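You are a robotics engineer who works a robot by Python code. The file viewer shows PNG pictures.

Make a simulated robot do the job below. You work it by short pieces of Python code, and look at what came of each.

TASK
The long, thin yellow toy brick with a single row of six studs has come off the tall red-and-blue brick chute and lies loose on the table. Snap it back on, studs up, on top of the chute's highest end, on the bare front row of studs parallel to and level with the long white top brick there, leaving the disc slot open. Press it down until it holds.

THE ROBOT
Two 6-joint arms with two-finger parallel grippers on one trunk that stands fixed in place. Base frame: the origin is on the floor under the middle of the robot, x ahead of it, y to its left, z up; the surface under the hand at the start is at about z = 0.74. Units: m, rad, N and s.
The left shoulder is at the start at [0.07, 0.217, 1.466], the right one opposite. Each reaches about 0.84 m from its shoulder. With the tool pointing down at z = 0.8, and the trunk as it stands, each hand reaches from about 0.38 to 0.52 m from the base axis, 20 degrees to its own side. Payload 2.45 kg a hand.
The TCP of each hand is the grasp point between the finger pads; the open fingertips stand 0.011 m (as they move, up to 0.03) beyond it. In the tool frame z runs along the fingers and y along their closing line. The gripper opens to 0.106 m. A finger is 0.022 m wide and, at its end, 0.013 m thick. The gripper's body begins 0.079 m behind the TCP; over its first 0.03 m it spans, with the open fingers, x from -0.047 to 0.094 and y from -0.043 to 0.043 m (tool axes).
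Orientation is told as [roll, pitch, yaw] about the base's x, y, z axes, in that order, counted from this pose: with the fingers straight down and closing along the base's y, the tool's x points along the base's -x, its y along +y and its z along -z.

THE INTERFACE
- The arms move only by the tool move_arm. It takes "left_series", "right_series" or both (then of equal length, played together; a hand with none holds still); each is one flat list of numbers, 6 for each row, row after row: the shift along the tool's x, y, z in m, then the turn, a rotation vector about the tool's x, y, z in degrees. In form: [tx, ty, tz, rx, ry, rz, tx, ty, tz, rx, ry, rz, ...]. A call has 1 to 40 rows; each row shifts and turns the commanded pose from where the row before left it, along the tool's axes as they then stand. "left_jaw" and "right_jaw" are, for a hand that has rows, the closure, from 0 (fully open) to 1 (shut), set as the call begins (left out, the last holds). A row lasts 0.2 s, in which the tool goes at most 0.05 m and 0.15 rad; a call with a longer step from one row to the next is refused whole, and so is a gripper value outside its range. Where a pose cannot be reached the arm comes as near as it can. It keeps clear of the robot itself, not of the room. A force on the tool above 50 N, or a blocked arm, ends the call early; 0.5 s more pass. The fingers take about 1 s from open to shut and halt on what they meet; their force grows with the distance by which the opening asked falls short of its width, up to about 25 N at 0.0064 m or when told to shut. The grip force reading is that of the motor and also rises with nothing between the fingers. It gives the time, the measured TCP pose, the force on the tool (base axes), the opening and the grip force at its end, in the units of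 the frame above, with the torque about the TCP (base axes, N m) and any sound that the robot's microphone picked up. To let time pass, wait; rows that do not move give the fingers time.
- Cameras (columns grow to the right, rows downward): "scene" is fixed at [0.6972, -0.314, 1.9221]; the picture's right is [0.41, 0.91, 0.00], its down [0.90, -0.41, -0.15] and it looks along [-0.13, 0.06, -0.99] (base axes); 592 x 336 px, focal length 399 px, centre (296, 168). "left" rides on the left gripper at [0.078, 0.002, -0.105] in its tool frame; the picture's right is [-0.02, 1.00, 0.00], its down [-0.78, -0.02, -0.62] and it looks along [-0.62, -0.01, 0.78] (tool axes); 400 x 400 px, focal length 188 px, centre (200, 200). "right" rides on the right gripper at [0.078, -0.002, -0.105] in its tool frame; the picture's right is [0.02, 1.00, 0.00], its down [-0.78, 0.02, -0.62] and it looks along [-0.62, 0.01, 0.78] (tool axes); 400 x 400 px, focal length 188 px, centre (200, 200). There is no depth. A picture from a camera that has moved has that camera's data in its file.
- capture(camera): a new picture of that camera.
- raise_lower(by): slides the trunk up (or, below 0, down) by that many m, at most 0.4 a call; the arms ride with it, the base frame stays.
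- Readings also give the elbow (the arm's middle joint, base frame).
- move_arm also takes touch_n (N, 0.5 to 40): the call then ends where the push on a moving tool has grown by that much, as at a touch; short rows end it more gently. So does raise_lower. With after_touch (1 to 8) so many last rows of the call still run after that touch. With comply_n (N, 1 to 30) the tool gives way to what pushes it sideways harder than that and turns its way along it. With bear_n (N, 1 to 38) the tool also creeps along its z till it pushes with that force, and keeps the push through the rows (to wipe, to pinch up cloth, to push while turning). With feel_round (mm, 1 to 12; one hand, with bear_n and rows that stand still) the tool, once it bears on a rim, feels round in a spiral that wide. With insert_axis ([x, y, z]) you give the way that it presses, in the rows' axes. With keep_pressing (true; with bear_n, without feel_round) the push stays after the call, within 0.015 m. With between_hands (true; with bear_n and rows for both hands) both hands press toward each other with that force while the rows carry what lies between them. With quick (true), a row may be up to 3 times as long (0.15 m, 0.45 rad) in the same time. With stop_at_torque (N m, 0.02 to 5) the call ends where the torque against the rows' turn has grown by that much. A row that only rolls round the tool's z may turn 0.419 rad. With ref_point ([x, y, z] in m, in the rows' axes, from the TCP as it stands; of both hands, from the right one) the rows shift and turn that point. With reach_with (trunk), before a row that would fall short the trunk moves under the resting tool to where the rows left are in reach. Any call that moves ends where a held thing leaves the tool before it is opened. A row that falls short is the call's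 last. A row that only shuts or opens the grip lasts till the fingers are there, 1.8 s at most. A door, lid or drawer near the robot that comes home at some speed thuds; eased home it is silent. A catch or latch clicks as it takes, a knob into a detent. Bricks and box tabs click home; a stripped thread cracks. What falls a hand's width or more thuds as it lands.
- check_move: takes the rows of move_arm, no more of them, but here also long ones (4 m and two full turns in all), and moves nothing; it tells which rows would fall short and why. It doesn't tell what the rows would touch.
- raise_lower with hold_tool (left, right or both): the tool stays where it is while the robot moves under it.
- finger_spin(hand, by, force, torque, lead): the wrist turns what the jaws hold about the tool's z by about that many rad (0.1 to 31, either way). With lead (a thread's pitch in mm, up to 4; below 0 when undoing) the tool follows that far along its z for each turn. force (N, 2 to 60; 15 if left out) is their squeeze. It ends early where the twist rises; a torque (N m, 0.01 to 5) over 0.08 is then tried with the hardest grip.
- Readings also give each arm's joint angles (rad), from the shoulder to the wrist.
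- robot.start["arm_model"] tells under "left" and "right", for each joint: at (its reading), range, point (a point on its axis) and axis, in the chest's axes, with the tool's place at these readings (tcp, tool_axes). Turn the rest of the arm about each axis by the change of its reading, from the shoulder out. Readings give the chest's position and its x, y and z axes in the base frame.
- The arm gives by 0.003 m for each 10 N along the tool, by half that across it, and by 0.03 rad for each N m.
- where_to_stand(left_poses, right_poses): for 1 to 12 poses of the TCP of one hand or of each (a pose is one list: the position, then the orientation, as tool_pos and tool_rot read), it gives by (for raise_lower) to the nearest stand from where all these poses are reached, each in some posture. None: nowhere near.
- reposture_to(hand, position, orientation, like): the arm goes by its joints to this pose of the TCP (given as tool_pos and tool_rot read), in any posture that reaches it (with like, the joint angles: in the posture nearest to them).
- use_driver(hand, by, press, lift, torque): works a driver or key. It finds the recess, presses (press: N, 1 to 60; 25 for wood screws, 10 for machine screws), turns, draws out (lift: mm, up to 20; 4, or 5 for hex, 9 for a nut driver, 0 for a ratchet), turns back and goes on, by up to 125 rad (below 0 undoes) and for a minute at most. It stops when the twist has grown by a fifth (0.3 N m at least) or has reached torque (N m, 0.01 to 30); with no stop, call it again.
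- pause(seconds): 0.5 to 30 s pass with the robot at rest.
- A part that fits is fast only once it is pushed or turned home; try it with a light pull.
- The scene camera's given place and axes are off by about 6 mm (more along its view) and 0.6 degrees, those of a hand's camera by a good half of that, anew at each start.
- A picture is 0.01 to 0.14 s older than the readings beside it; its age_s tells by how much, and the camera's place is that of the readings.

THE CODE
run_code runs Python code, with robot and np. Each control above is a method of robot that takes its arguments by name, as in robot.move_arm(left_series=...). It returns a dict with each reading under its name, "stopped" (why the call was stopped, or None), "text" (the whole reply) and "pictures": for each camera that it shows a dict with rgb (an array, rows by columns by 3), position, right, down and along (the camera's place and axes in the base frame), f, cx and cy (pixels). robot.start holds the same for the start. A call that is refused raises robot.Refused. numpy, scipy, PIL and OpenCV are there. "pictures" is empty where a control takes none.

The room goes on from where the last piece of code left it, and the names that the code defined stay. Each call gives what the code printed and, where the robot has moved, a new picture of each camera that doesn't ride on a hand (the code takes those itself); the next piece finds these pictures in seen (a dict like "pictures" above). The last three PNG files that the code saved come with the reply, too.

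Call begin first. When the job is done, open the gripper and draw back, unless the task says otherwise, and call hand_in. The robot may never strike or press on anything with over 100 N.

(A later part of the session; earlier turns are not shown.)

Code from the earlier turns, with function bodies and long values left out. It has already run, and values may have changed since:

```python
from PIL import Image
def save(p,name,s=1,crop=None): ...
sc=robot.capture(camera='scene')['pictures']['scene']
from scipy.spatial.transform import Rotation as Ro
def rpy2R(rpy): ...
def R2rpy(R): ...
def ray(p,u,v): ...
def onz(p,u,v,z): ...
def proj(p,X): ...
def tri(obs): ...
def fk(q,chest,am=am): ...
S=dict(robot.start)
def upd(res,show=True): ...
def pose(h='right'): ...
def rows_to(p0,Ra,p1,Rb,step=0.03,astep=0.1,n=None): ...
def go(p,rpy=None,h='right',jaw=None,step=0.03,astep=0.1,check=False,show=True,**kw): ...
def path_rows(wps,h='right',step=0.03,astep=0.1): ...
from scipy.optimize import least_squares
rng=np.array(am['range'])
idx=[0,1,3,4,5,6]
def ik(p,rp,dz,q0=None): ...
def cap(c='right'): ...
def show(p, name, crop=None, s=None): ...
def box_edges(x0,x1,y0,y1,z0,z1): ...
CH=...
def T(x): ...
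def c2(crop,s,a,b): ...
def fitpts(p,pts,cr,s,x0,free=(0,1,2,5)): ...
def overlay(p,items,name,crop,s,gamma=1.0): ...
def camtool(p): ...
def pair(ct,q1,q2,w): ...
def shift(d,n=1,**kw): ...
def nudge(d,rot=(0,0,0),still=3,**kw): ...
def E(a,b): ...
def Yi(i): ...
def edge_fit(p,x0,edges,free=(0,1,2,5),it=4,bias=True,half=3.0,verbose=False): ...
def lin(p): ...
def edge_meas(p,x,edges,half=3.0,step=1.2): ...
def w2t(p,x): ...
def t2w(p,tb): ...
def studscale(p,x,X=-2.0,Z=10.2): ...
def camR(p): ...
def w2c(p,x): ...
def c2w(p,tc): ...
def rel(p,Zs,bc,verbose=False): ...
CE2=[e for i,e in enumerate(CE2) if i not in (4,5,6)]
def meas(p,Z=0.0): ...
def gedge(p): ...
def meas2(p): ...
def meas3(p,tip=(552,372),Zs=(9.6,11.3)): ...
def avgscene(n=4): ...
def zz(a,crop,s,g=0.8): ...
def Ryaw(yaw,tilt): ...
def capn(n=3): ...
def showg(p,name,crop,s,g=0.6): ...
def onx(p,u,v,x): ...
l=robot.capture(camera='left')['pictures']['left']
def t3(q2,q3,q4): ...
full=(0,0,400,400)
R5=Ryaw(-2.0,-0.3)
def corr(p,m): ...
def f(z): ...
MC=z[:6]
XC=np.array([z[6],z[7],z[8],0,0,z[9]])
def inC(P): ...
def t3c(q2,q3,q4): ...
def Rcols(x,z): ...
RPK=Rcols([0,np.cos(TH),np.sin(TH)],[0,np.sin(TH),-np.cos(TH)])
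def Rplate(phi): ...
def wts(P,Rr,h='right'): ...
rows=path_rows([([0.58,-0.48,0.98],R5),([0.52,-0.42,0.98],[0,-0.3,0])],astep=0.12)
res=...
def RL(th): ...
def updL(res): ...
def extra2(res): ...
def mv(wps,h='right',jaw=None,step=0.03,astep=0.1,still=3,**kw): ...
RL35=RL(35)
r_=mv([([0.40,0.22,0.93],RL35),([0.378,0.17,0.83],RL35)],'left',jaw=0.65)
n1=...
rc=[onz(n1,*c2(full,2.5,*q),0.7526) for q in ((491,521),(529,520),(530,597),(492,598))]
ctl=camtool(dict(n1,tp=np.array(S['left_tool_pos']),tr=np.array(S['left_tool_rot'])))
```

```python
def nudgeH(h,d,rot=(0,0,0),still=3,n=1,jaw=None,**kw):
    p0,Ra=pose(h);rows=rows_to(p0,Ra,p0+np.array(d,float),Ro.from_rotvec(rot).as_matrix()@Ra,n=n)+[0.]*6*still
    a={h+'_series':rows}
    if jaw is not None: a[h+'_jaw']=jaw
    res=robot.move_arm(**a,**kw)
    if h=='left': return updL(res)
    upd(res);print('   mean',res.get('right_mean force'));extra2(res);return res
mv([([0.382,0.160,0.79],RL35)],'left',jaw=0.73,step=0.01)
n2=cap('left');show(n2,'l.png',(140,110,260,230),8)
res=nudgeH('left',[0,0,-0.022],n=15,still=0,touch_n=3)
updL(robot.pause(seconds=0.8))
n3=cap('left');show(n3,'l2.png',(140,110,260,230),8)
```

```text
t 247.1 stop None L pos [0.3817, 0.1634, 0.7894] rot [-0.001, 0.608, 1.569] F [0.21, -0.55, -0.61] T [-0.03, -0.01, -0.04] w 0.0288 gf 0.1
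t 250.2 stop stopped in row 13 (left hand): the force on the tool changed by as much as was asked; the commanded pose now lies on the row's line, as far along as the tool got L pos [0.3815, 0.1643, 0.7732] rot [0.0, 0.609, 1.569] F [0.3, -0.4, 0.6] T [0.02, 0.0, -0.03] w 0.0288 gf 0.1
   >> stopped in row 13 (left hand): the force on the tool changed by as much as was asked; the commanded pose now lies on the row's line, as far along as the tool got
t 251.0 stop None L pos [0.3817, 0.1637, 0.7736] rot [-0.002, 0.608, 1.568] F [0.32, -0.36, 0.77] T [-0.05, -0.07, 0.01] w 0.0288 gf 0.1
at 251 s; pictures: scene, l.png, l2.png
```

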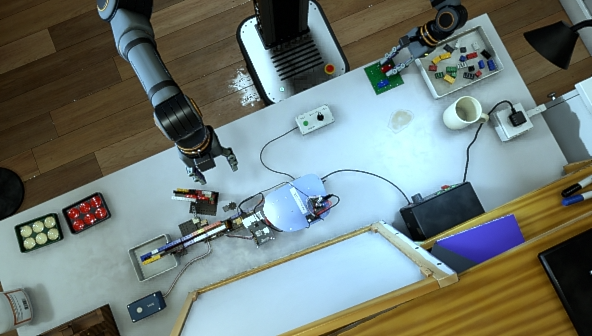

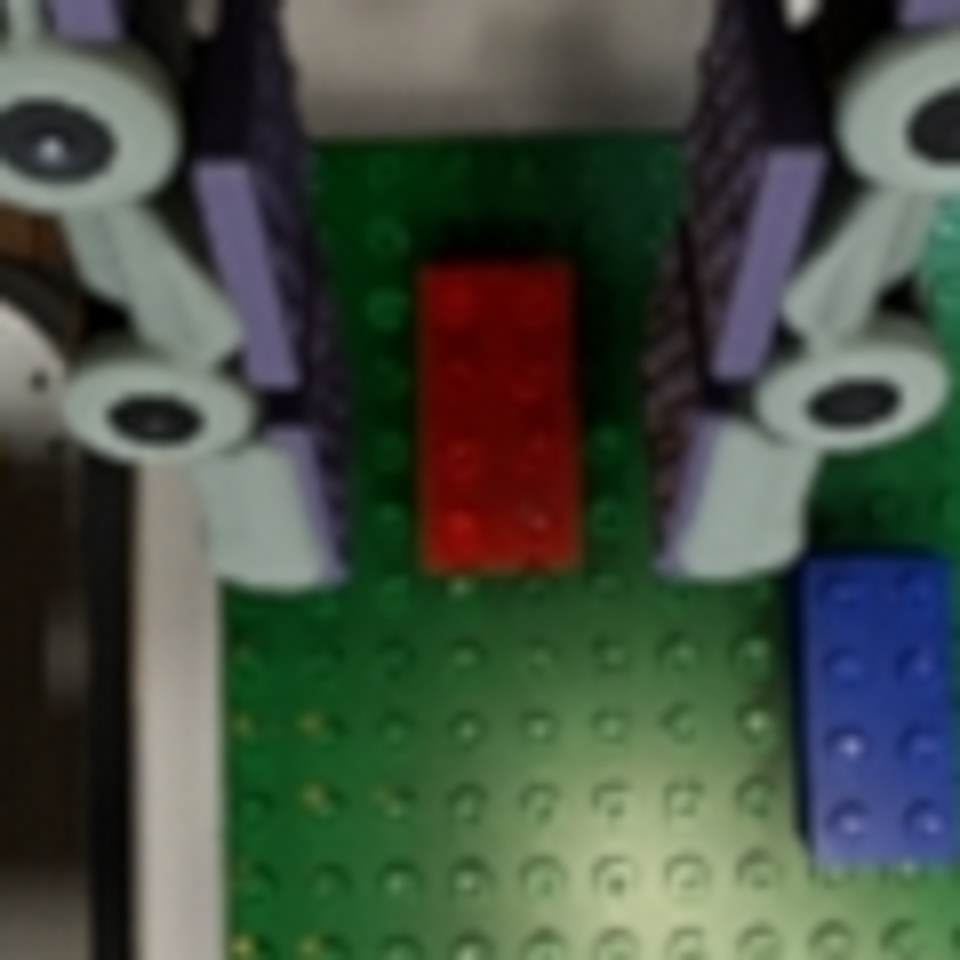

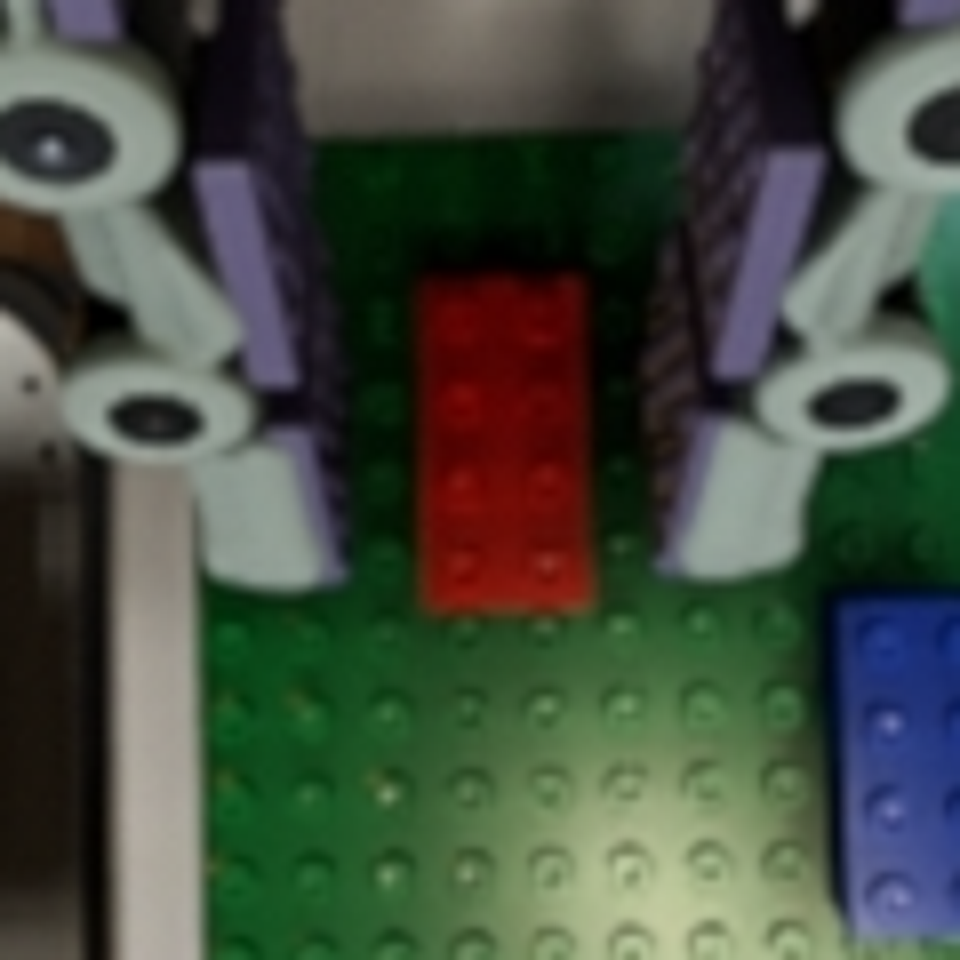

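```python
nudgeH('left',[0,-0.002,0.002],still=2)
updL(robot.move_arm(left_series=[0.]*6*5,left_jaw=1.0))
res=nudgeH('left',[0,0,0.008],n=8,still=3,touch_n=3)
n4=cap('left');show(n4,'l.png',(110,50,290,240),5)
```

```text
t 251.8 stop None L pos [0.3798, 0.1615, 0.7759] rot [0.001, 0.608, 1.57] F [-0.23, -0.04, 0.19] T [0.05, -0.02, -0.01] w 0.0288 gf 0.1
t 253.3 stop None L pos [0.3798, 0.1613, 0.7762] rot [0.003, 0.608, 1.57] F [-0.06, -0.15, -0.18] T [-0.01, -0.01, 0.0] w 0.0161 gf 24.7
t 255.7 stop None L pos [0.3807, 0.1608, 0.7839] rot [0.003, 0.608, 1.57] F [-0.34, -0.36, -0.2] T [0.0, -0.01, -0.01] w 0.0161 gf 25.1
at 256 s; pictures: scene, l.png
```

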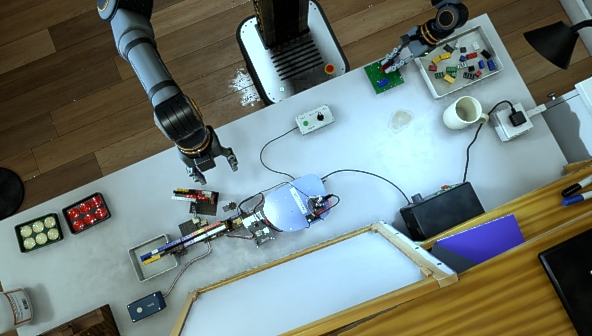

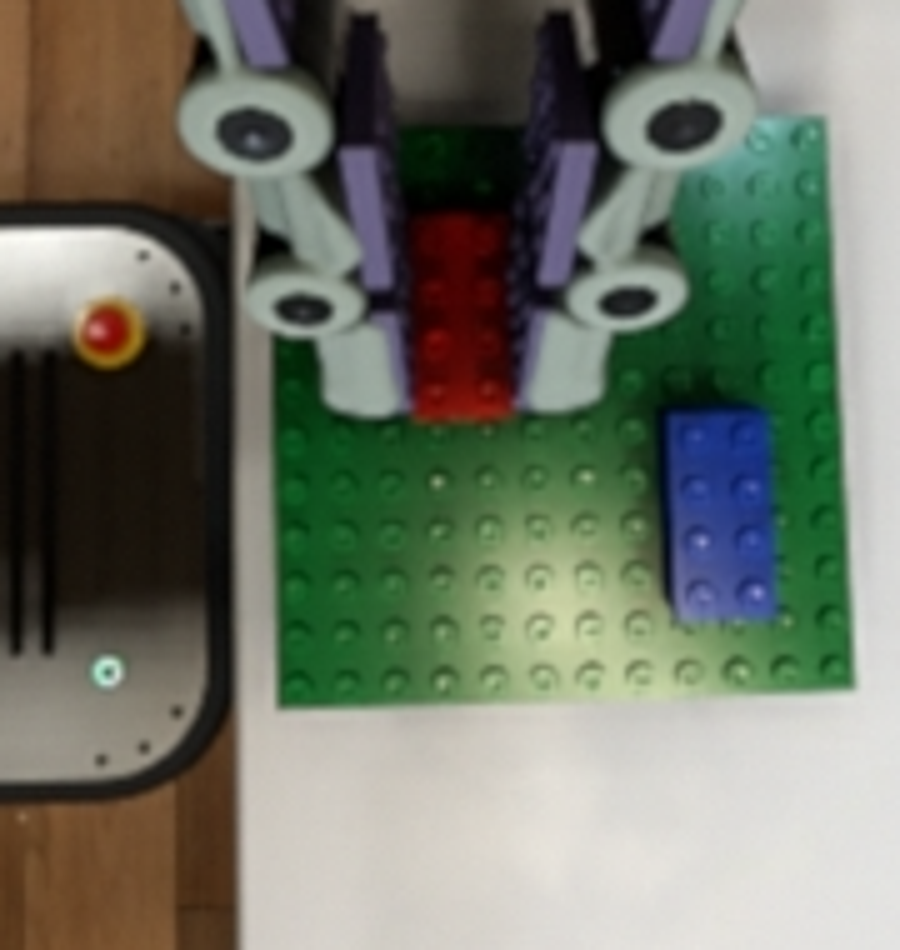

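```python
LP0=np.array([0.3798,0.1613,0.7762]);LR0=pose('left')[1]
for dx,dy in ((0.10,-0.115),(0.10,-0.10),(0.09,-0.11),(0.12,-0.11)):
    P=np.array([0.425+dx,0.117+dy,0.7445])+RPK[:,0]*0.011-RPK[:,2]*0.029
    print(dx,dy,'L',robot.check_move(left_series=path_rows([(LP0+[dx,dy,0.008],LR0),(LP0+[dx,dy,0],LR0)],'left'))['text'][:150],'| R',P,wts(P,RPK),[ik(P,RPK,dz,q0=[0.2,0,0,1.2,0.7,-1.0,1.3])[:2] for dz in (-0.12,-0.2)])
```

```text
0.1 -0.115 L every row is in reach | R [ 0.525  -0.0141  0.771 ] -0.3 [(array([ 0.7 , -0.06,  0.  ,  0.19,  1.  , -1.1 ,  1.04]), 0.0087), (array([ 0.42, -0.06,  0.  ,  0.92,  0.87, -1.4 ,  1.41]), 0.0)]
0.1 -0.1 L every row is in reach | R [0.525  0.0009 0.771 ] -0.3 [(array([ 0.7 , -0.08,  0.  ,  0.19,  0.99, -1.08,  1.05]), 0.0094), (array([ 0.42, -0.09,  0.  ,  0.91,  0.84, -1.38,  1.42]), 0.0)]
0.09 -0.11 L every row is in reach | R [ 0.515  -0.0091  0.771 ] -0.3 [(array([ 0.69, -0.06,  0.  ,  0.19,  1.  , -1.11,  1.03]), 0.0037), (array([ 0.38, -0.07,  0.  ,  0.98,  0.85, -1.41,  1.43]), 0.0)]
0.12 -0.11 L every row is in reach | R [ 0.545  -0.0091  0.771 ] -0.3 [(array([ 0.72, -0.07,  0.  ,  0.19,  0.98, -1.06,  1.06]), 0.0195), (array([ 0.53, -0.07,  0.  ,  0.76,  0.88, -1.36,  1.37]), 0.0)]
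at 256 s; pictures: scene
```

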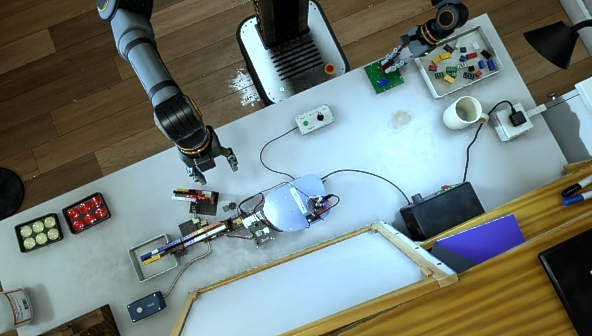

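```python
LP1=LP0+[0.10,-0.112,0]
r_=mv([(LP0+[0.01,-0.10,0.012],LR0),(LP1+[0,0,0.010],LR0)],'left',step=0.015)
if r_:
    nudgeH('left',[0,0,-0.014],n=10,still=0,touch_n=3)
    updL(robot.pause(seconds=0.6))
    LP1m=pose('left')[0]
    n5=cap('left');show(n5,'l.png',s=2.5)
```

```text
t 259.3 stop None L pos [0.4792, 0.0493, 0.7859] rot [-0.004, 0.615, 1.566] F [0.56, -0.29, -1.0] T [-0.01, -0.02, -0.01] w 0.0161 gf 24.6
t 261.8 stop stopped in row 10 (left hand): the force on the tool changed by as much as was asked; the commanded pose now lies on the row's line, as far along as the tool got L pos [0.481, 0.0504, 0.7761] rot [-0.003, 0.613, 1.57] F [-0.5, -0.6, 1.8] T [0.05, 0.02, 0.0] w 0.0161 gf 24.7
   >> stopped in row 10 (left hand): the force on the tool changed by as much as was asked; the commanded pose now lies on the row's line, as far along as the tool got
t 262.4 stop None L pos [0.4807, 0.0503, 0.7762] rot [-0.003, 0.613, 1.57] F [0.13, 0.08, 1.05] T [0.02, 0.03, -0.01] w 0.0161 gf 24.7
at 262 s; pictures: scene, l.png
```

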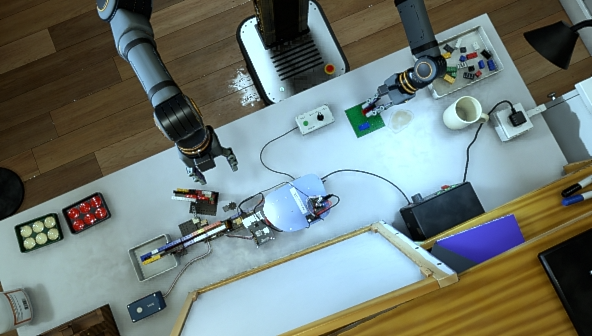

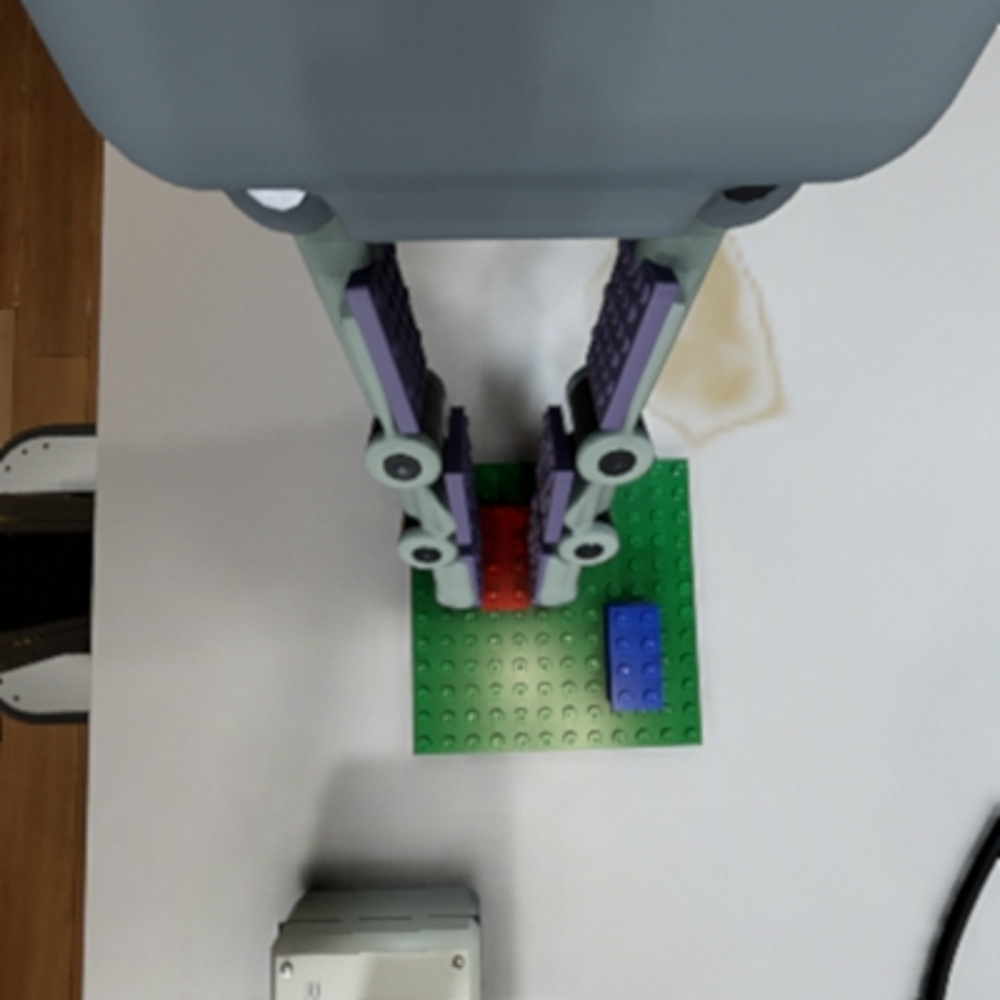

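```python
updL(robot.move_arm(left_series=[0.]*6*4,left_jaw=0.73))
mv([(LP1m+[0,0.005,0.05],LR0)],'left',step=0.01,still=0)
mv([([0.41,0.15,0.93],LR0),([0.40,0.24,1.02],LR0)],'left')
res=upd(robot.raise_lower(by=-0.09));print(res['left_tool_pos'],res['trunk travel left (down, up)'])
upd(robot.pause(seconds=0.5))
PB=np.array([0.525,0.005,0.7445])+RPK[:,0]*0.011-RPK[:,2]*0.029
wps=[([0.50,-0.28,0.97],Ro.from_euler('z',-0.8).as_matrix()@rpy2R([0,-0.1,0])),([0.50,-0.10,0.90],RPK),(PB+[0,0,0.05],RPK)]
print(robot.check_move(right_series=path_rows(wps+[(PB,RPK)],astep=0.12))['text'])
```

```text
t 263.8 stop None L pos [0.4812, 0.0508, 0.7762] rot [-0.003, 0.613, 1.57] F [0.05, 0.13, 0.25] T [0.0, 0.0, 0.02] w 0.029 gf 0.0
t 265.5 stop None L pos [0.4797, 0.0563, 0.8262] rot [0.008, 0.606, 1.575] F [-0.7, -0.6, -1.0] T [-0.03, 0.01, 0.04] w 0.029 gf 0.0
t 268.8 stop None L pos [0.4014, 0.2406, 1.0193] rot [0.004, 0.614, 1.569] F [-0.02, 0.2, 1.07] T [-0.01, -0.03, -0.03] w 0.029 gf 0.1
t 270.4 stop None pos [0.5213, -0.4185, 0.9695] rot [-0.008, -0.304, -0.003] F [-0.2, 0.0, 0.1] T [0.03, 0.04, -0.01] w 0.0636 gf 0.1 {}
[0.4015, 0.2402, 0.9303] [-0.729, 0.211]
t 270.9 stop None pos [0.5209, -0.4179, 0.9683] rot [-0.008, -0.304, -0.003] F [0.1, 0.6, -0.1] T [0.03, 0.02, -0.03] w 0.0636 gf 0.0 {}
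right hand would fall short: row 5, 6, 7, 8, 9, 10, 12 (row 5: joint 5 at its end (1 is at the shoulder); short by 0.021 m and 0.105 rad; another posture of the arm reaches the last pose; with reach_with the robot looks for a place from which the rows are in reach)
at 271 s; pictures: scene
```

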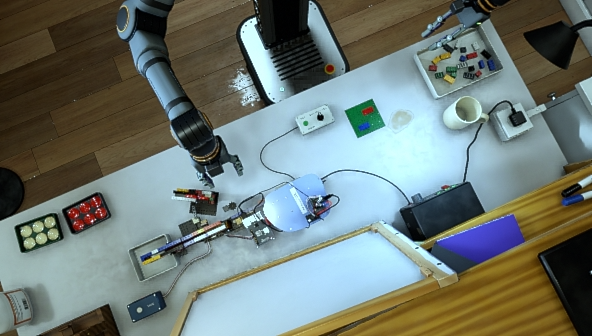

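```python
def dzn(): return S['chest position'][2]-1.4644
def ikx(p,Rt,q0):
    chest=np.array(S['chest position']);q0=np.array(q0,float)
    def f(x):
        q=np.zeros(7);q[idx]=x;P,Rr,_=fk(q,chest);return np.r_[P-p,0.2*Ro.from_matrix(Rt.T@Rr).as_rotvec()]
    s=least_squares(f,np.clip(q0[idx],rng[idx,0]+.01,rng[idx,1]-.01),bounds=(rng[idx,0],rng[idx,1]));q=np.zeros(7);q[idx]=s.x
    return q,np.linalg.norm(s.fun)
def jpath(p,Rt,n=6,q0=None,qs=None,verbose=True):
    qs=np.array(S['right_joint angles']) if qs is None else qs
    qt,e=ikx(np.array(p,float),Rt,qs if q0 is None else q0);chest=np.array(S['chest position']);w=[]
    for s in np.linspace(0,1,n+1)[1:-1]:
        P,Rr,_=fk(qs+s*(qt-qs),chest);w.append((P,Ro.from_matrix(Rr).as_matrix()))
    w.append((np.array(p,float),Rt))
    if verbose: print('q',np.round(qt,2),'err',round(e,4),[np.round(a[0],3).tolist() for a in w])
    return w
w=jpath([0.51,-0.04,0.88],RPK,q0=[0.3,0,0,1.2,0.7,-1.4,1.3])
print(robot.check_move(right_series=path_rows(w+[(PB+[0,0,0.04],RPK),(PB,RPK)],step=0.04,astep=0.13))['text'])
```

```text
q [ 0.3  -0.01  0.    1.45  0.91 -1.68  1.72] err 0.0 [[0.524, -0.368, 0.936], [0.527, -0.312, 0.908], [0.527, -0.25, 0.887], [0.525, -0.183, 0.875], [0.519, -0.112, 0.872], [0.51, -0.04, 0.88]]
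every row is in reach
at 271 s; pictures: scene
```

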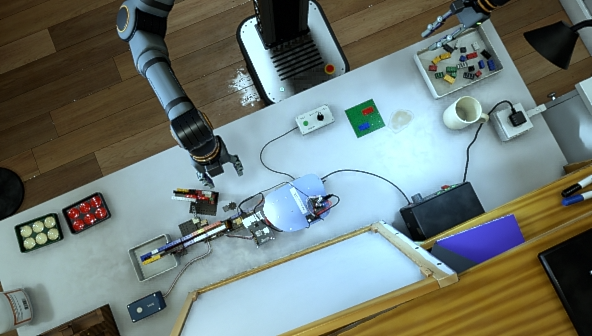

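```python
r_=mv(w+[(PB+[0,0,0.035],RPK)],step=0.04,astep=0.13,jaw=0.72)
upd(robot.pause(seconds=0.5))
o1=cap();show(o1,'r.png',s=2.5)
```

```text
t 276.7 stop None pos [0.5233, -0.0135, 0.8053] rot [0.0, 0.905, -1.57] F [0.4, 0.0, -0.2] T [-0.01, 0.01, 0.0] w 0.0296 gf 0.1 {}
t 277.2 stop None pos [0.5234, -0.0135, 0.8054] rot [0.002, 0.905, -1.57] F [0.7, 0.7, -0.5] T [0.0, -0.02, -0.01] w 0.0296 gf 0.1 {}
at 277 s; pictures: scene, r.png
```

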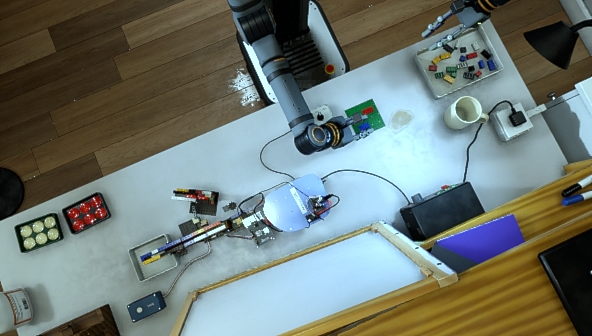

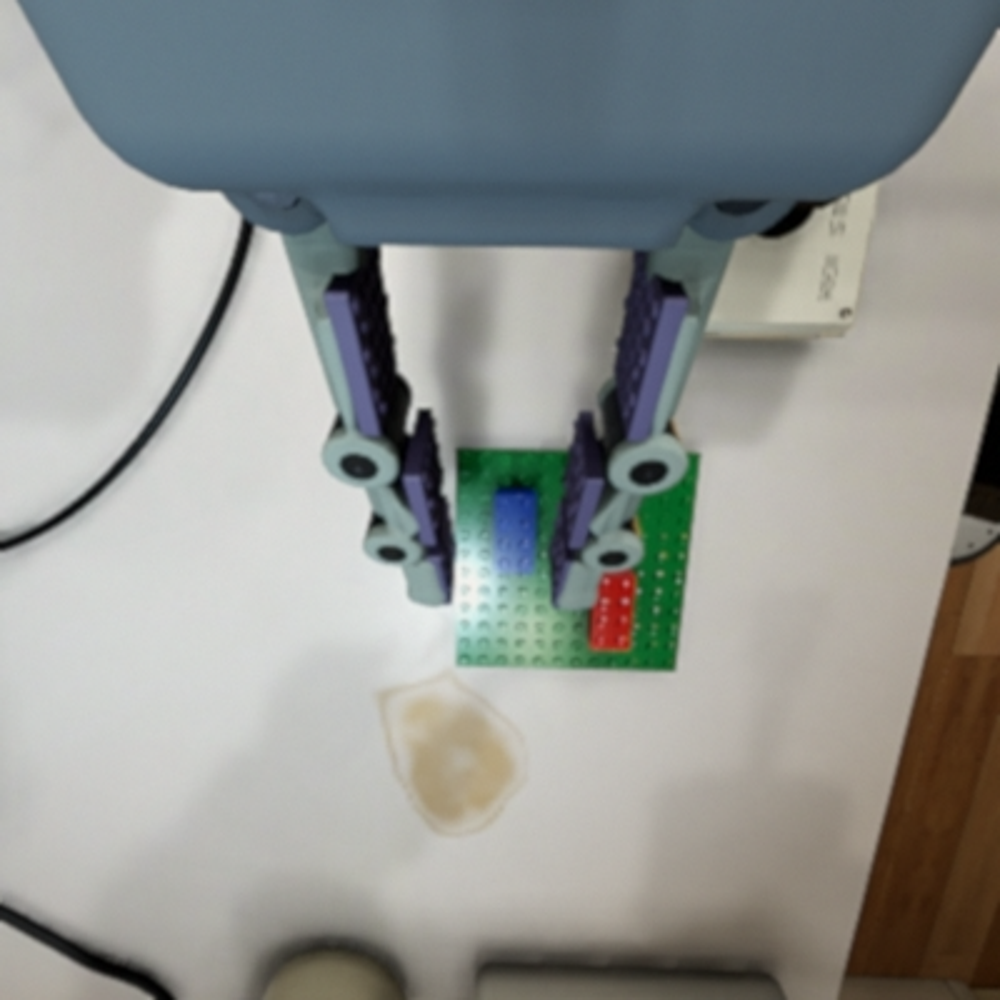

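```python
oc=corr(o1,MC)
pc={nm:onz(oc,*c2(full,2.5,*q),0.7435) for nm,q in dict(b=(457,449),c=(700,453),d=(676,670),a=(457,666)).items()};print(pc)
bl=[onz(oc,*c2(full,2.5,*q),0.753) for q in ((496,488),(537,489),(535,574),(496,573))];print(bl,np.mean(bl,0))
ctr=camtool(dict(oc,tp=o1['tp'],tr=o1['tr']));print(pair(ctr,c2(full,2.5,450,604),c2(full,2.5,554,607),0.0296+0.003))
bc_=np.mean(bl,0)
PB=np.array([bc_[0]+0.0005,bc_[1]-0.004,0.7435])+RPK[:,0]*0.011-RPK[:,2]*0.029;print(PB)
mv([(PB+[0,0,0.016],RPK)],step=0.008)
o2=cap();show(o2,'r.png',(130,100,260,230),7)
```

```text
{'b': array([ 0.5431, -0.0283,  0.7435]), 'c': array([ 0.4482, -0.029 ,  0.7435]), 'd': array([0.4473, 0.0662, 0.7435]), 'a': array([0.5432, 0.0677, 0.7435])}
[array([ 0.5272, -0.015 ,  0.753 ]), array([ 0.5117, -0.015 ,  0.753 ]), array([0.5111, 0.0194, 0.753 ]), array([0.5266, 0.0195, 0.753 ])] [0.5191 0.0022 0.753 ]
(array([0.0067, 0.0164, 0.0299]), array([ 0.0065, -0.0162,  0.0303]))
[ 0.5196 -0.0179  0.77  ]
t 278.4 stop None pos [0.5201, -0.019, 0.7876] rot [0.002, 0.907, -1.568] F [0.1, 0.0, -0.3] T [0.02, -0.03, 0.0] w 0.0296 gf 0.1 {}
at 278 s; pictures: scene, r.png
```

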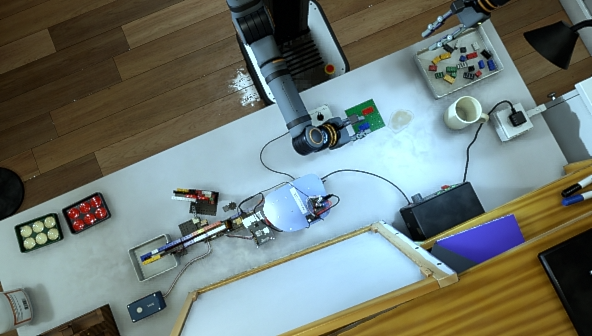

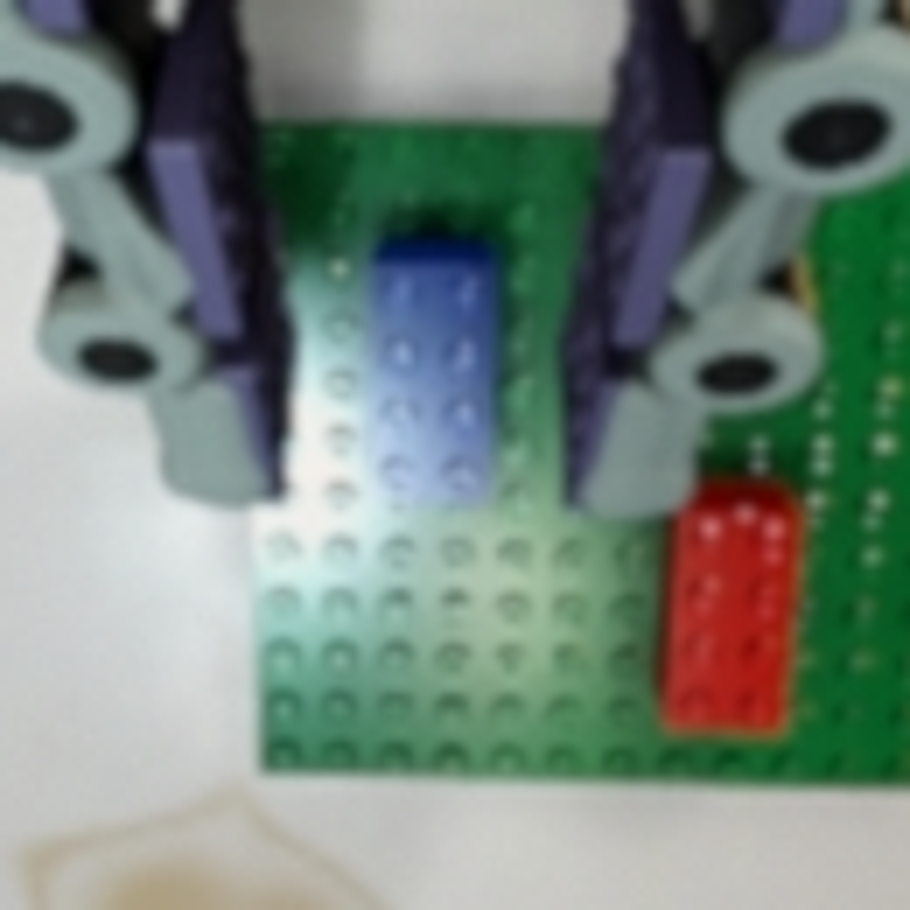

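```python
res=nudgeH('right',[0,0,-0.024],n=16,still=0,touch_n=3)
upd(robot.pause(seconds=0.6))
nudgeH('right',[0,0,0.0015],still=3)
upd(robot.move_arm(right_series=[0.]*6*5,right_jaw=1.0))
o3=cap();PG,RGp=pose();print(PG)
show(o3,'r.png',(100,90,260,240),6)
oc=corr(o3,MC)
```

```text
t 281.8 stop stopped in row 14 (right hand): the force on the tool changed by as much as was asked; the commanded pose now lies on the row's line, as far along as the tool got pos [0.5203, -0.0167, 0.7712] rot [0.002, 0.907, -1.568] F [0.4, -0.6, 0.7] T [0.02, 0.01, -0.01] w 0.0296 gf 0.0 {}
   mean None
   >> stopped in row 14 (right hand): the force on the tool changed by as much as was asked; the commanded pose now lies on the row's line, as far along as the tool got
t 282.4 stop None pos [0.52, -0.0166, 0.7712] rot [0.002, 0.907, -1.568] F [-0.2, -0.7, 1.4] T [-0.02, -0.03, -0.01] w 0.0296 gf 0.1 {}
t 283.2 stop None pos [0.5211, -0.0171, 0.7713] rot [0.003, 0.905, -1.569] F [-0.3, 1.5, -0.4] T [0.0, 0.0, -0.01] w 0.0296 gf 0.0 {}
   mean [0.0, 0.23, 0.14]
t 284.8 stop None pos [0.5211, -0.0167, 0.7708] rot [0.004, 0.908, -1.568] F [-0.4, 0.5, 0.2] T [-0.01, -0.01, 0.02] w 0.0157 gf 25.2 {}
[ 0.5211 -0.0167  0.7708]
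at 285 s; pictures: scene, r.png
```

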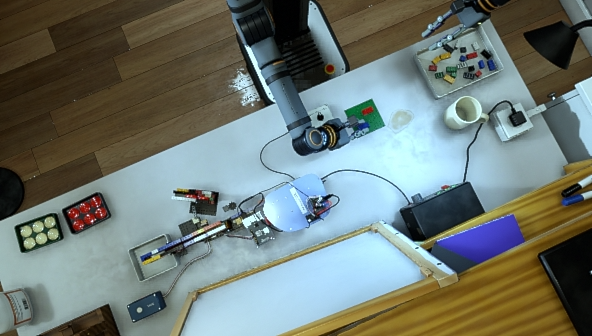

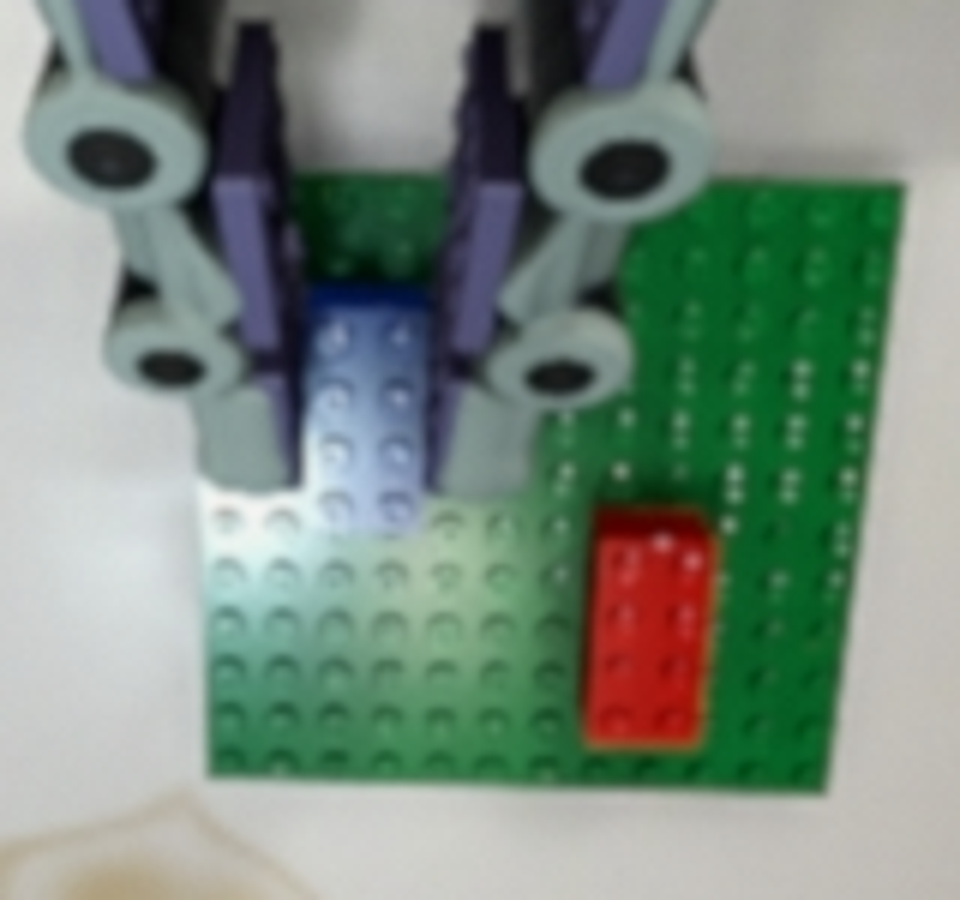

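```python
cP=(100,90,260,240)
# plate frame: origin = corner a, top face; x,y as on the table
ptsP=[((0,0,0),(209,775)),((-96,0,0),(828,794)),((-96,-96,0),(905,185)),((-56,-16,9.6),(587,747)),((-72,-16,9.6),(705,751)),((-72,-48,9.6),(718,540)),((-56,-48,9.6),(598,536))]
xp=fitpts(oc,ptsP,cP,6,[0.544,0.067,0.744,0,0,0]);print(xp)
xp6=fitpts(oc,ptsP,cP,6,[0.544,0.067,0.744,0,0,0],free=range(6));print(xp6)
tP,RPl=T(xp[0]);PT=RGp.T@(tP-PG);RT=RGp.T@RPl;print(PT)
PLC=w2c(oc,xp[0])
def plate_pts(P,Rr): return np.array([P+Rr@(PT+RT@np.array(v)/1000) for v in ((0,0,0),(-96,0,0),(-96,-96,0),(0,-96,0))])
tC,RC=T(np.r_[XC[:3],0,0,0.006])
def tool_for(phi,X,Y,Z):
    Rp=RC@Rplate(np.radians(phi));Rr=Rp@RT.T;tip=tC+RC@np.array([X,Y,Z])/1000
    return tip-Rr@PT,Rr
nudgeH('right',[0,0,0.03],n=5,still=2)
P1,R1=tool_for(15,6.5,-10,60)
q1,e=ikx(np.array([0.51,-0.08,0.90]),RPK,S['right_joint angles'])
w1=[(np.array([0.51,-0.08,0.90]),RPK)]+jpath(P1,R1,n=8,qs=q1,q0=[0.3,0.8,0,1.4,0.7,-1.1,0])
for P,Rr in w1: print(np.round(plate_pts(P,Rr),3).tolist())
print(robot.check_move(right_series=path_rows(w1,step=0.04,astep=0.13))['text'])
```

```text
(array([0.5419, 0.0687, 0.7437, 0.    , 0.    , 0.0125]), np.float64(0.5850446406095887))
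(array([0.5418, 0.0687, 0.7435, 0.004 , 0.0041, 0.0124]), np.float64(0.5796679751625401))
[0.0311 0.0207 0.084 ]
t 286.5 stop None pos [0.5192, -0.0182, 0.8023] rot [0.003, 0.906, -1.567] F [-0.4, -0.5, 0.1] T [-0.02, -0.06, 0.0] w 0.0157 gf 24.9 {}
   mean [-0.16, -0.28, 0.31]
q [ 0.3   0.93  0.    1.65  0.71 -1.26 -0.03] err 0.0 [[0.528, -0.134, 0.891], [0.544, -0.189, 0.889], [0.558, -0.246, 0.894], [0.57, -0.302, 0.907], [0.58, -0.356, 0.927], [0.587, -0.407, 0.954], [0.592, -0.455, 0.988], [0.595, -0.497, 1.027]]
[[0.531, 0.005, 0.873], [0.435, 0.004, 0.873], [0.436, -0.092, 0.873], [0.532, -0.091, 0.873]]
[[0.55, -0.051, 0.857], [0.456, -0.06, 0.837], [0.463, -0.155, 0.851], [0.556, -0.146, 0.871]]
[[0.566, -0.111, 0.846], [0.48, -0.133, 0.81], [0.491, -0.223, 0.841], [0.577, -0.201, 0.877]]
[[0.58, -0.173, 0.842], [0.505, -0.213, 0.796], [0.518, -0.294, 0.845], [0.593, -0.255, 0.891]]
[[0.592, -0.238, 0.844], [0.531, -0.296, 0.798], [0.545, -0.364, 0.864], [0.606, -0.306, 0.91]]
[[0.602, -0.304, 0.854], [0.557, -0.379, 0.816], [0.57, -0.429, 0.897], [0.615, -0.354, 0.936]]
[[0.61, -0.371, 0.873], [0.581, -0.459, 0.85], [0.591, -0.486, 0.942], [0.62, -0.398, 0.965]]
[[0.617, -0.436, 0.901], [0.603, -0.531, 0.901], [0.609, -0.532, 0.997], [0.623, -0.437, 0.997]]
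[[0.622, -0.497, 0.939], [0.623, -0.59, 0.964], [0.623, -0.565, 1.057], [0.622, -0.473, 1.032]]
every row is in reach
at 287 s; pictures: scene
```

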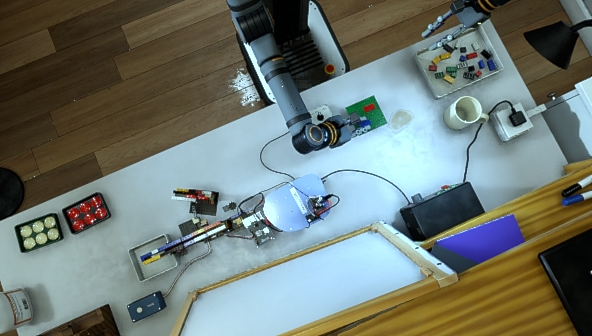

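```python
w2=[(np.array([0.51,-0.06,0.90]),RPK)]
for i,(P,Rr) in enumerate(w1[1:]):
    zmin=plate_pts(P,Rr)[:,2].min();need=[0.89,0.90,0.915,0.925,0.93,0.935,0.935,0.935][i]
    w2.append((P+[0,0,max(0,need-zmin)],Rr))
for P,Rr in w2: print(P,plate_pts(P,Rr)[:,2].min())
r_=mv(w2,step=0.03,astep=0.1)
if r_:
    upd(robot.pause(seconds=0.5));o4=cap();show(o4,'r.png',s=2.5)
```

```text
[ 0.51 -0.06  0.9 ] 0.872772165218639
[ 0.5281 -0.1337  0.9443] 0.89
[ 0.5442 -0.1894  0.9788] 0.9
[ 0.5582 -0.2458  1.0129] 0.9149999999999999
[ 0.57   -0.3018  1.0342] 0.925
[ 0.5796 -0.3561  1.0414] 0.9300000000000002
[ 0.5869 -0.4074  1.0388] 0.935
[ 0.5921 -0.4546  1.022 ] 0.935
[ 0.5953 -0.4966  1.0272] 0.939288907397529
t 294.1 stop None pos [0.5983, -0.497, 1.0236] rot [-0.305, -0.638, 0.194] F [-0.5, 0.8, 0.0] T [0.0, -0.01, 0.02] w 0.0157 gf 25.2 {}
t 294.6 stop None pos [0.5982, -0.4968, 1.0234] rot [-0.305, -0.638, 0.194] F [0.6, -0.3, -0.4] T [-0.02, 0.03, 0.02] w 0.0157 gf 24.9 {}
at 295 s; pictures: scene, r.png
```

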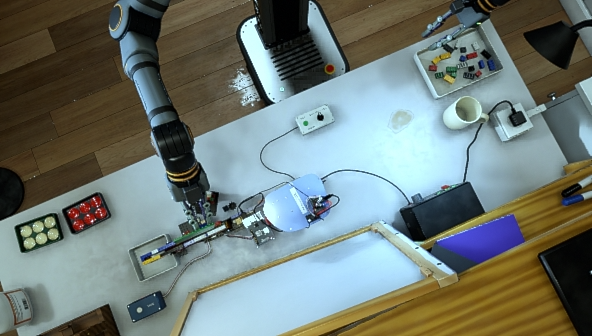

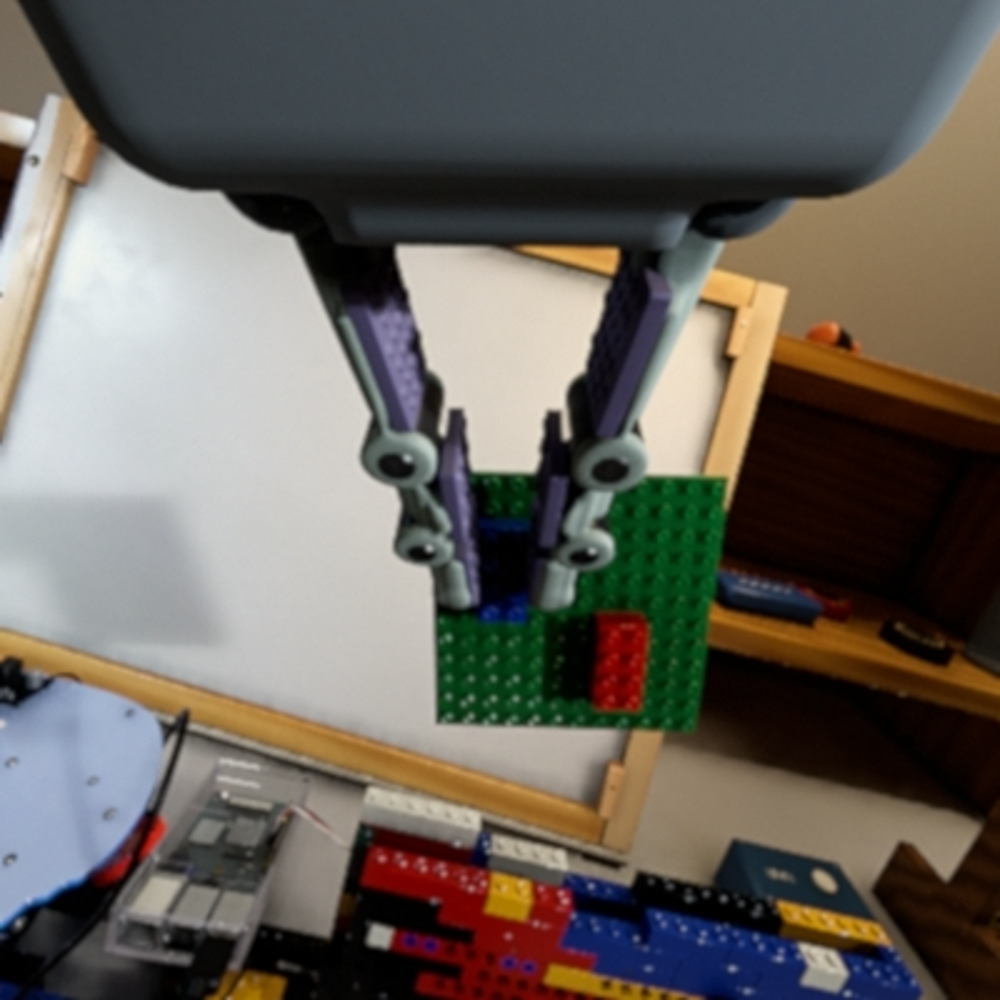

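```python
def chute_in(p,x0=None,free=(0,1,2,5),edges=None):
    pc=corr(p,MC);x0=np.r_[XC[:3],0,0,0.006] if x0 is None else x0
    edges=CE2 if edges is None else edges
    x=edge_fit(pc,x0,edges,free=free,half=4,it=3)[0]
    r_=edge_fit(pc,x,edges,free=free,it=3);return pc,r_[0],r_[1:]
PLE=[E((0,0,0),(-96,0,0)),E((-96,0,0),(-96,-96,0)),E((0,0,0),(0,-96,0))]+box_edges(-72,-56,-16,-48,0,9.6)[:4]
def plate_rel(p,name=None,crop=(100,20,300,200),s=6):
    pc,xc,info=chute_in(p);t,Rr=T(xc);xw=c2w(pc,PLC);tp,Rp=T(xw)
    pts=[np.round(Rr.T@(tp+Rp@np.array(v)/1000-t)*1000,1).tolist() for v in ((0,0,0),(-60,0,0),(0,-60,0))]
    print('  chute',xc,info,'tip/lead/trail',pts)
    if name: overlay(pc,[(xc,CE2+CH[:7],(0,255,255)),(xw,PLE,(255,0,255))],name,crop,s,0.7)
    return np.array(pts[0])
plate_rel(o4)
P,Rr=tool_for(12,6.5,-3,16)
mv([(P,Rr)],step=0.008,astep=0.03);upd(robot.pause(seconds=0.5))
o5=cap();plate_rel(o5,'r.png')
B=avgscene();Image.fromarray(zz(B,(160,195,260,265),10)).save('s.png')
```

```text
chute [ 0.6145 -0.4875  0.879   0.      0.      0.0129] (np.float64(0.1), 0.24, 86) tip/lead/trail [[9.9, -8.1, 54.7], [9.5, -66.2, 69.7], [10.0, 6.9, 112.8]]
t 296.5 stop None pos [0.5956, -0.4933, 0.9823] rot [-0.249, -0.643, 0.156] F [-1.1, -0.5, -0.2] T [0.0, 0.01, 0.03] w 0.0157 gf 24.5 {}
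t 297.0 stop None pos [0.5957, -0.4934, 0.9823] rot [-0.249, -0.643, 0.156] F [-0.2, -0.2, -0.1] T [0.01, 0.01, 0.02] w 0.0157 gf 24.6 {}
  chute [ 0.6144 -0.4875  0.8798  0.      0.      0.0133] (np.float64(0.23), 0.45, 172) tip/lead/trail [[7.1, -1.5, 12.2], [6.6, -60.2, 24.7], [7.5, 11.0, 70.9]]
at 297 s; pictures: scene, r.png, s.png
```

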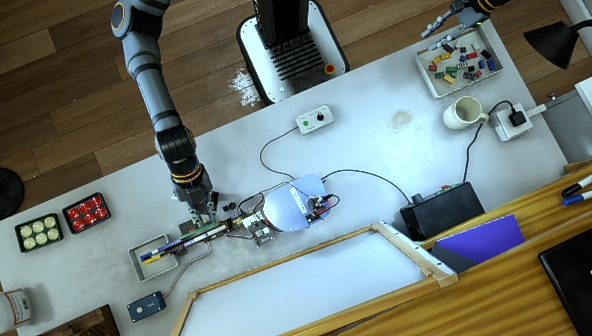

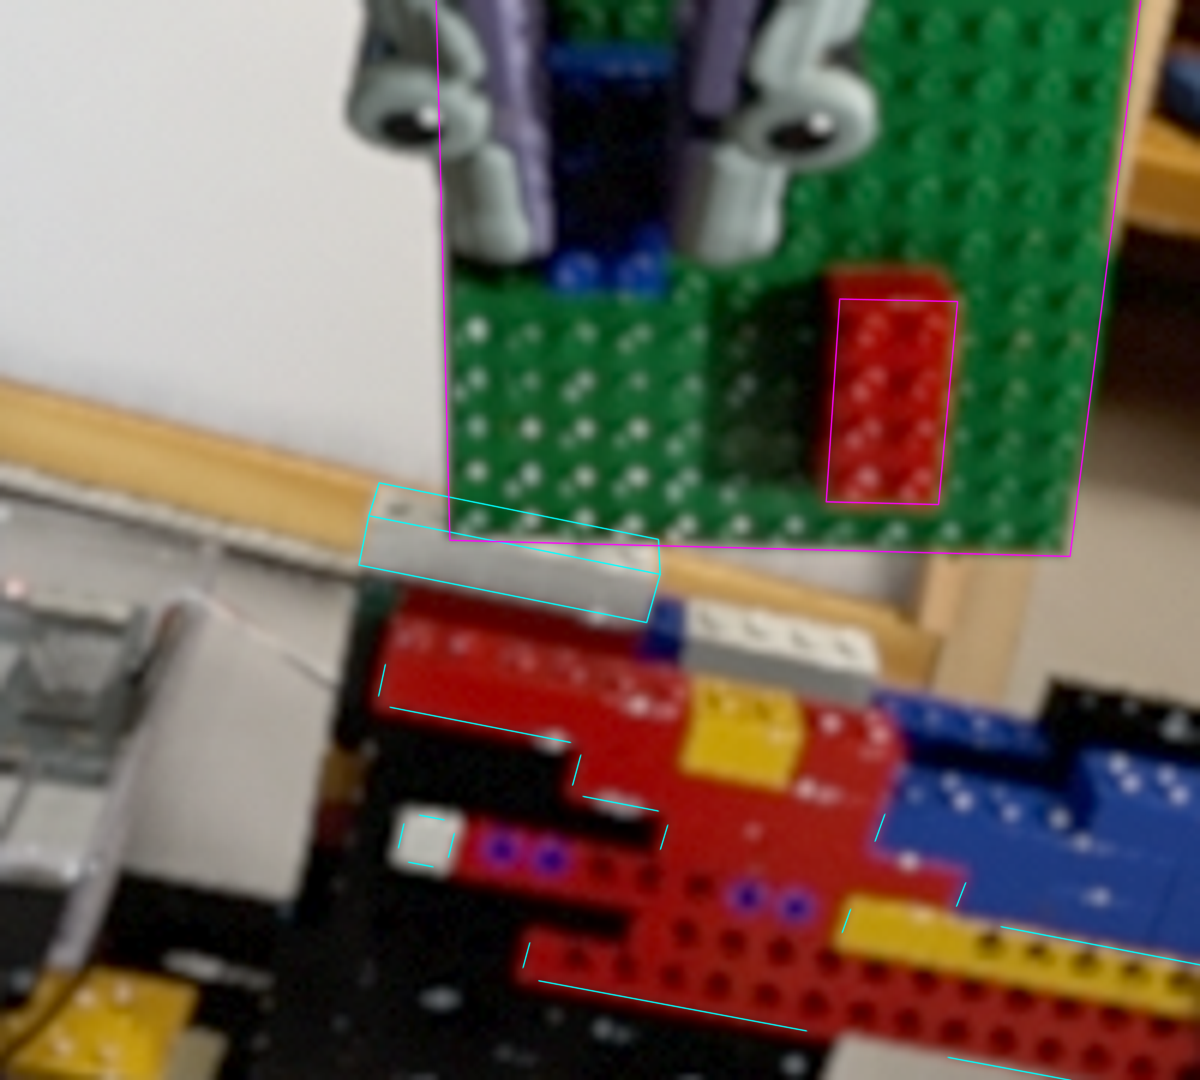

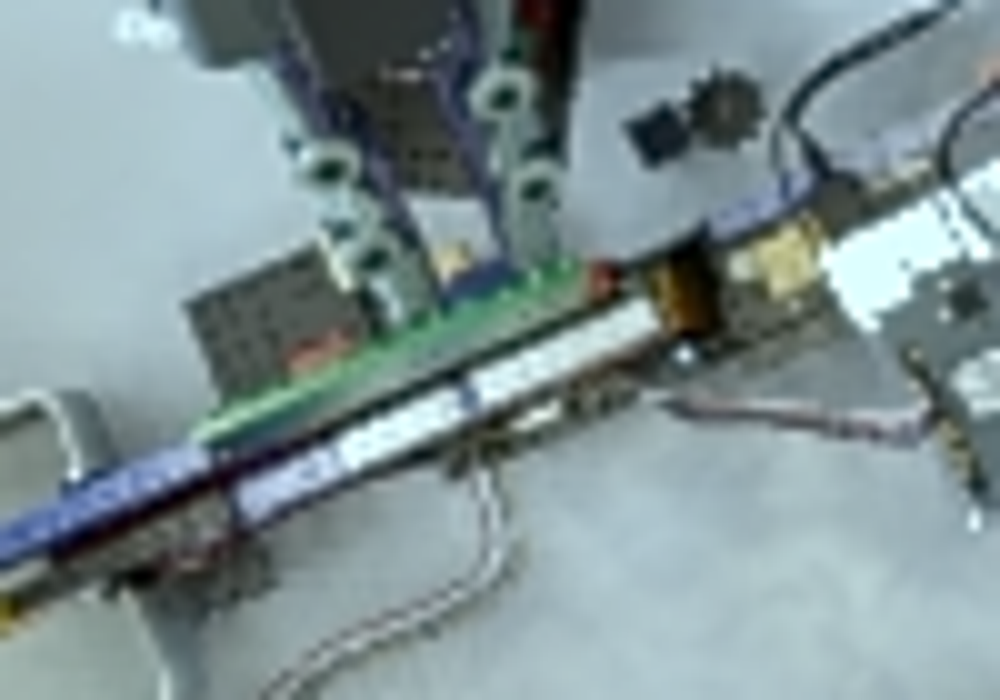

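```python
def tipnow():
    P,Rr=pose();return np.round(RC.T@(P+Rr@PT-tC)*1000,1)
def gotip(phi,X,Y,Z,step=0.002,astep=0.02,still=3,**kw):
    P,Rr=tool_for(phi,X,Y,Z);r_=mv([(P,Rr)],step=step,astep=astep,still=still,**kw)
    print('   tip by readings',tipnow(),'mean F',r_.get('right_mean force') if r_ else None);return r_
tC,RC=T(np.r_[0.6144,-0.4875,0.8793,0,0,0.013])
gotip(6,6.8,0.5,5,step=0.003)
o6=cap();plate_rel(o6)
gotip(6,6.8,0.8,-8,touch_n=2.5)
o7=cap();plate_rel(o7,'r.png')
```

```text
t 298.9 stop None pos [0.5939, -0.5006, 0.9726] rot [-0.12, -0.663, 0.097] F [-0.7, -0.6, -0.4] T [0.05, -0.03, 0.02] w 0.0157 gf 24.6 {}
   tip by readings [ 6.7 -0.   6.4] mean F [-0.05, 0.05, -0.57]
  chute [ 0.614  -0.4875  0.8807  0.      0.      0.0144] (np.float64(0.14), 0.41, 177) tip/lead/trail [[6.5, 1.4, 3.5], [6.9, -58.3, 9.7], [6.2, 7.6, 63.2]]
t 300.6 stop stopped in row 6 (right hand): the force on the tool changed by as much as was asked; the commanded pose now lies on the row's line, as far along as the tool got pos [0.5925, -0.5011, 0.9665] rot [-0.117, -0.664, 0.087] F [-0.4, 0.1, 1.9] T [0.07, -0.07, 0.0] w 0.0157 gf 25.1 {}
   >> stopped in row 6 (right hand): the force on the tool changed by as much as was asked; the commanded pose now lies on the row's line, as far along as the tool got
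   tip by readings [ 5.5 -0.5  0.4] mean F None
  chute [ 0.6136 -0.4883  0.8795  0.      0.      0.0148] (np.float64(0.2), 0.39, 179) tip/lead/trail [[6.4, 1.7, -2.7], [6.3, -58.0, 3.4], [6.1, 7.8, 57.0]]
at 301 s; pictures: scene, r.png
```

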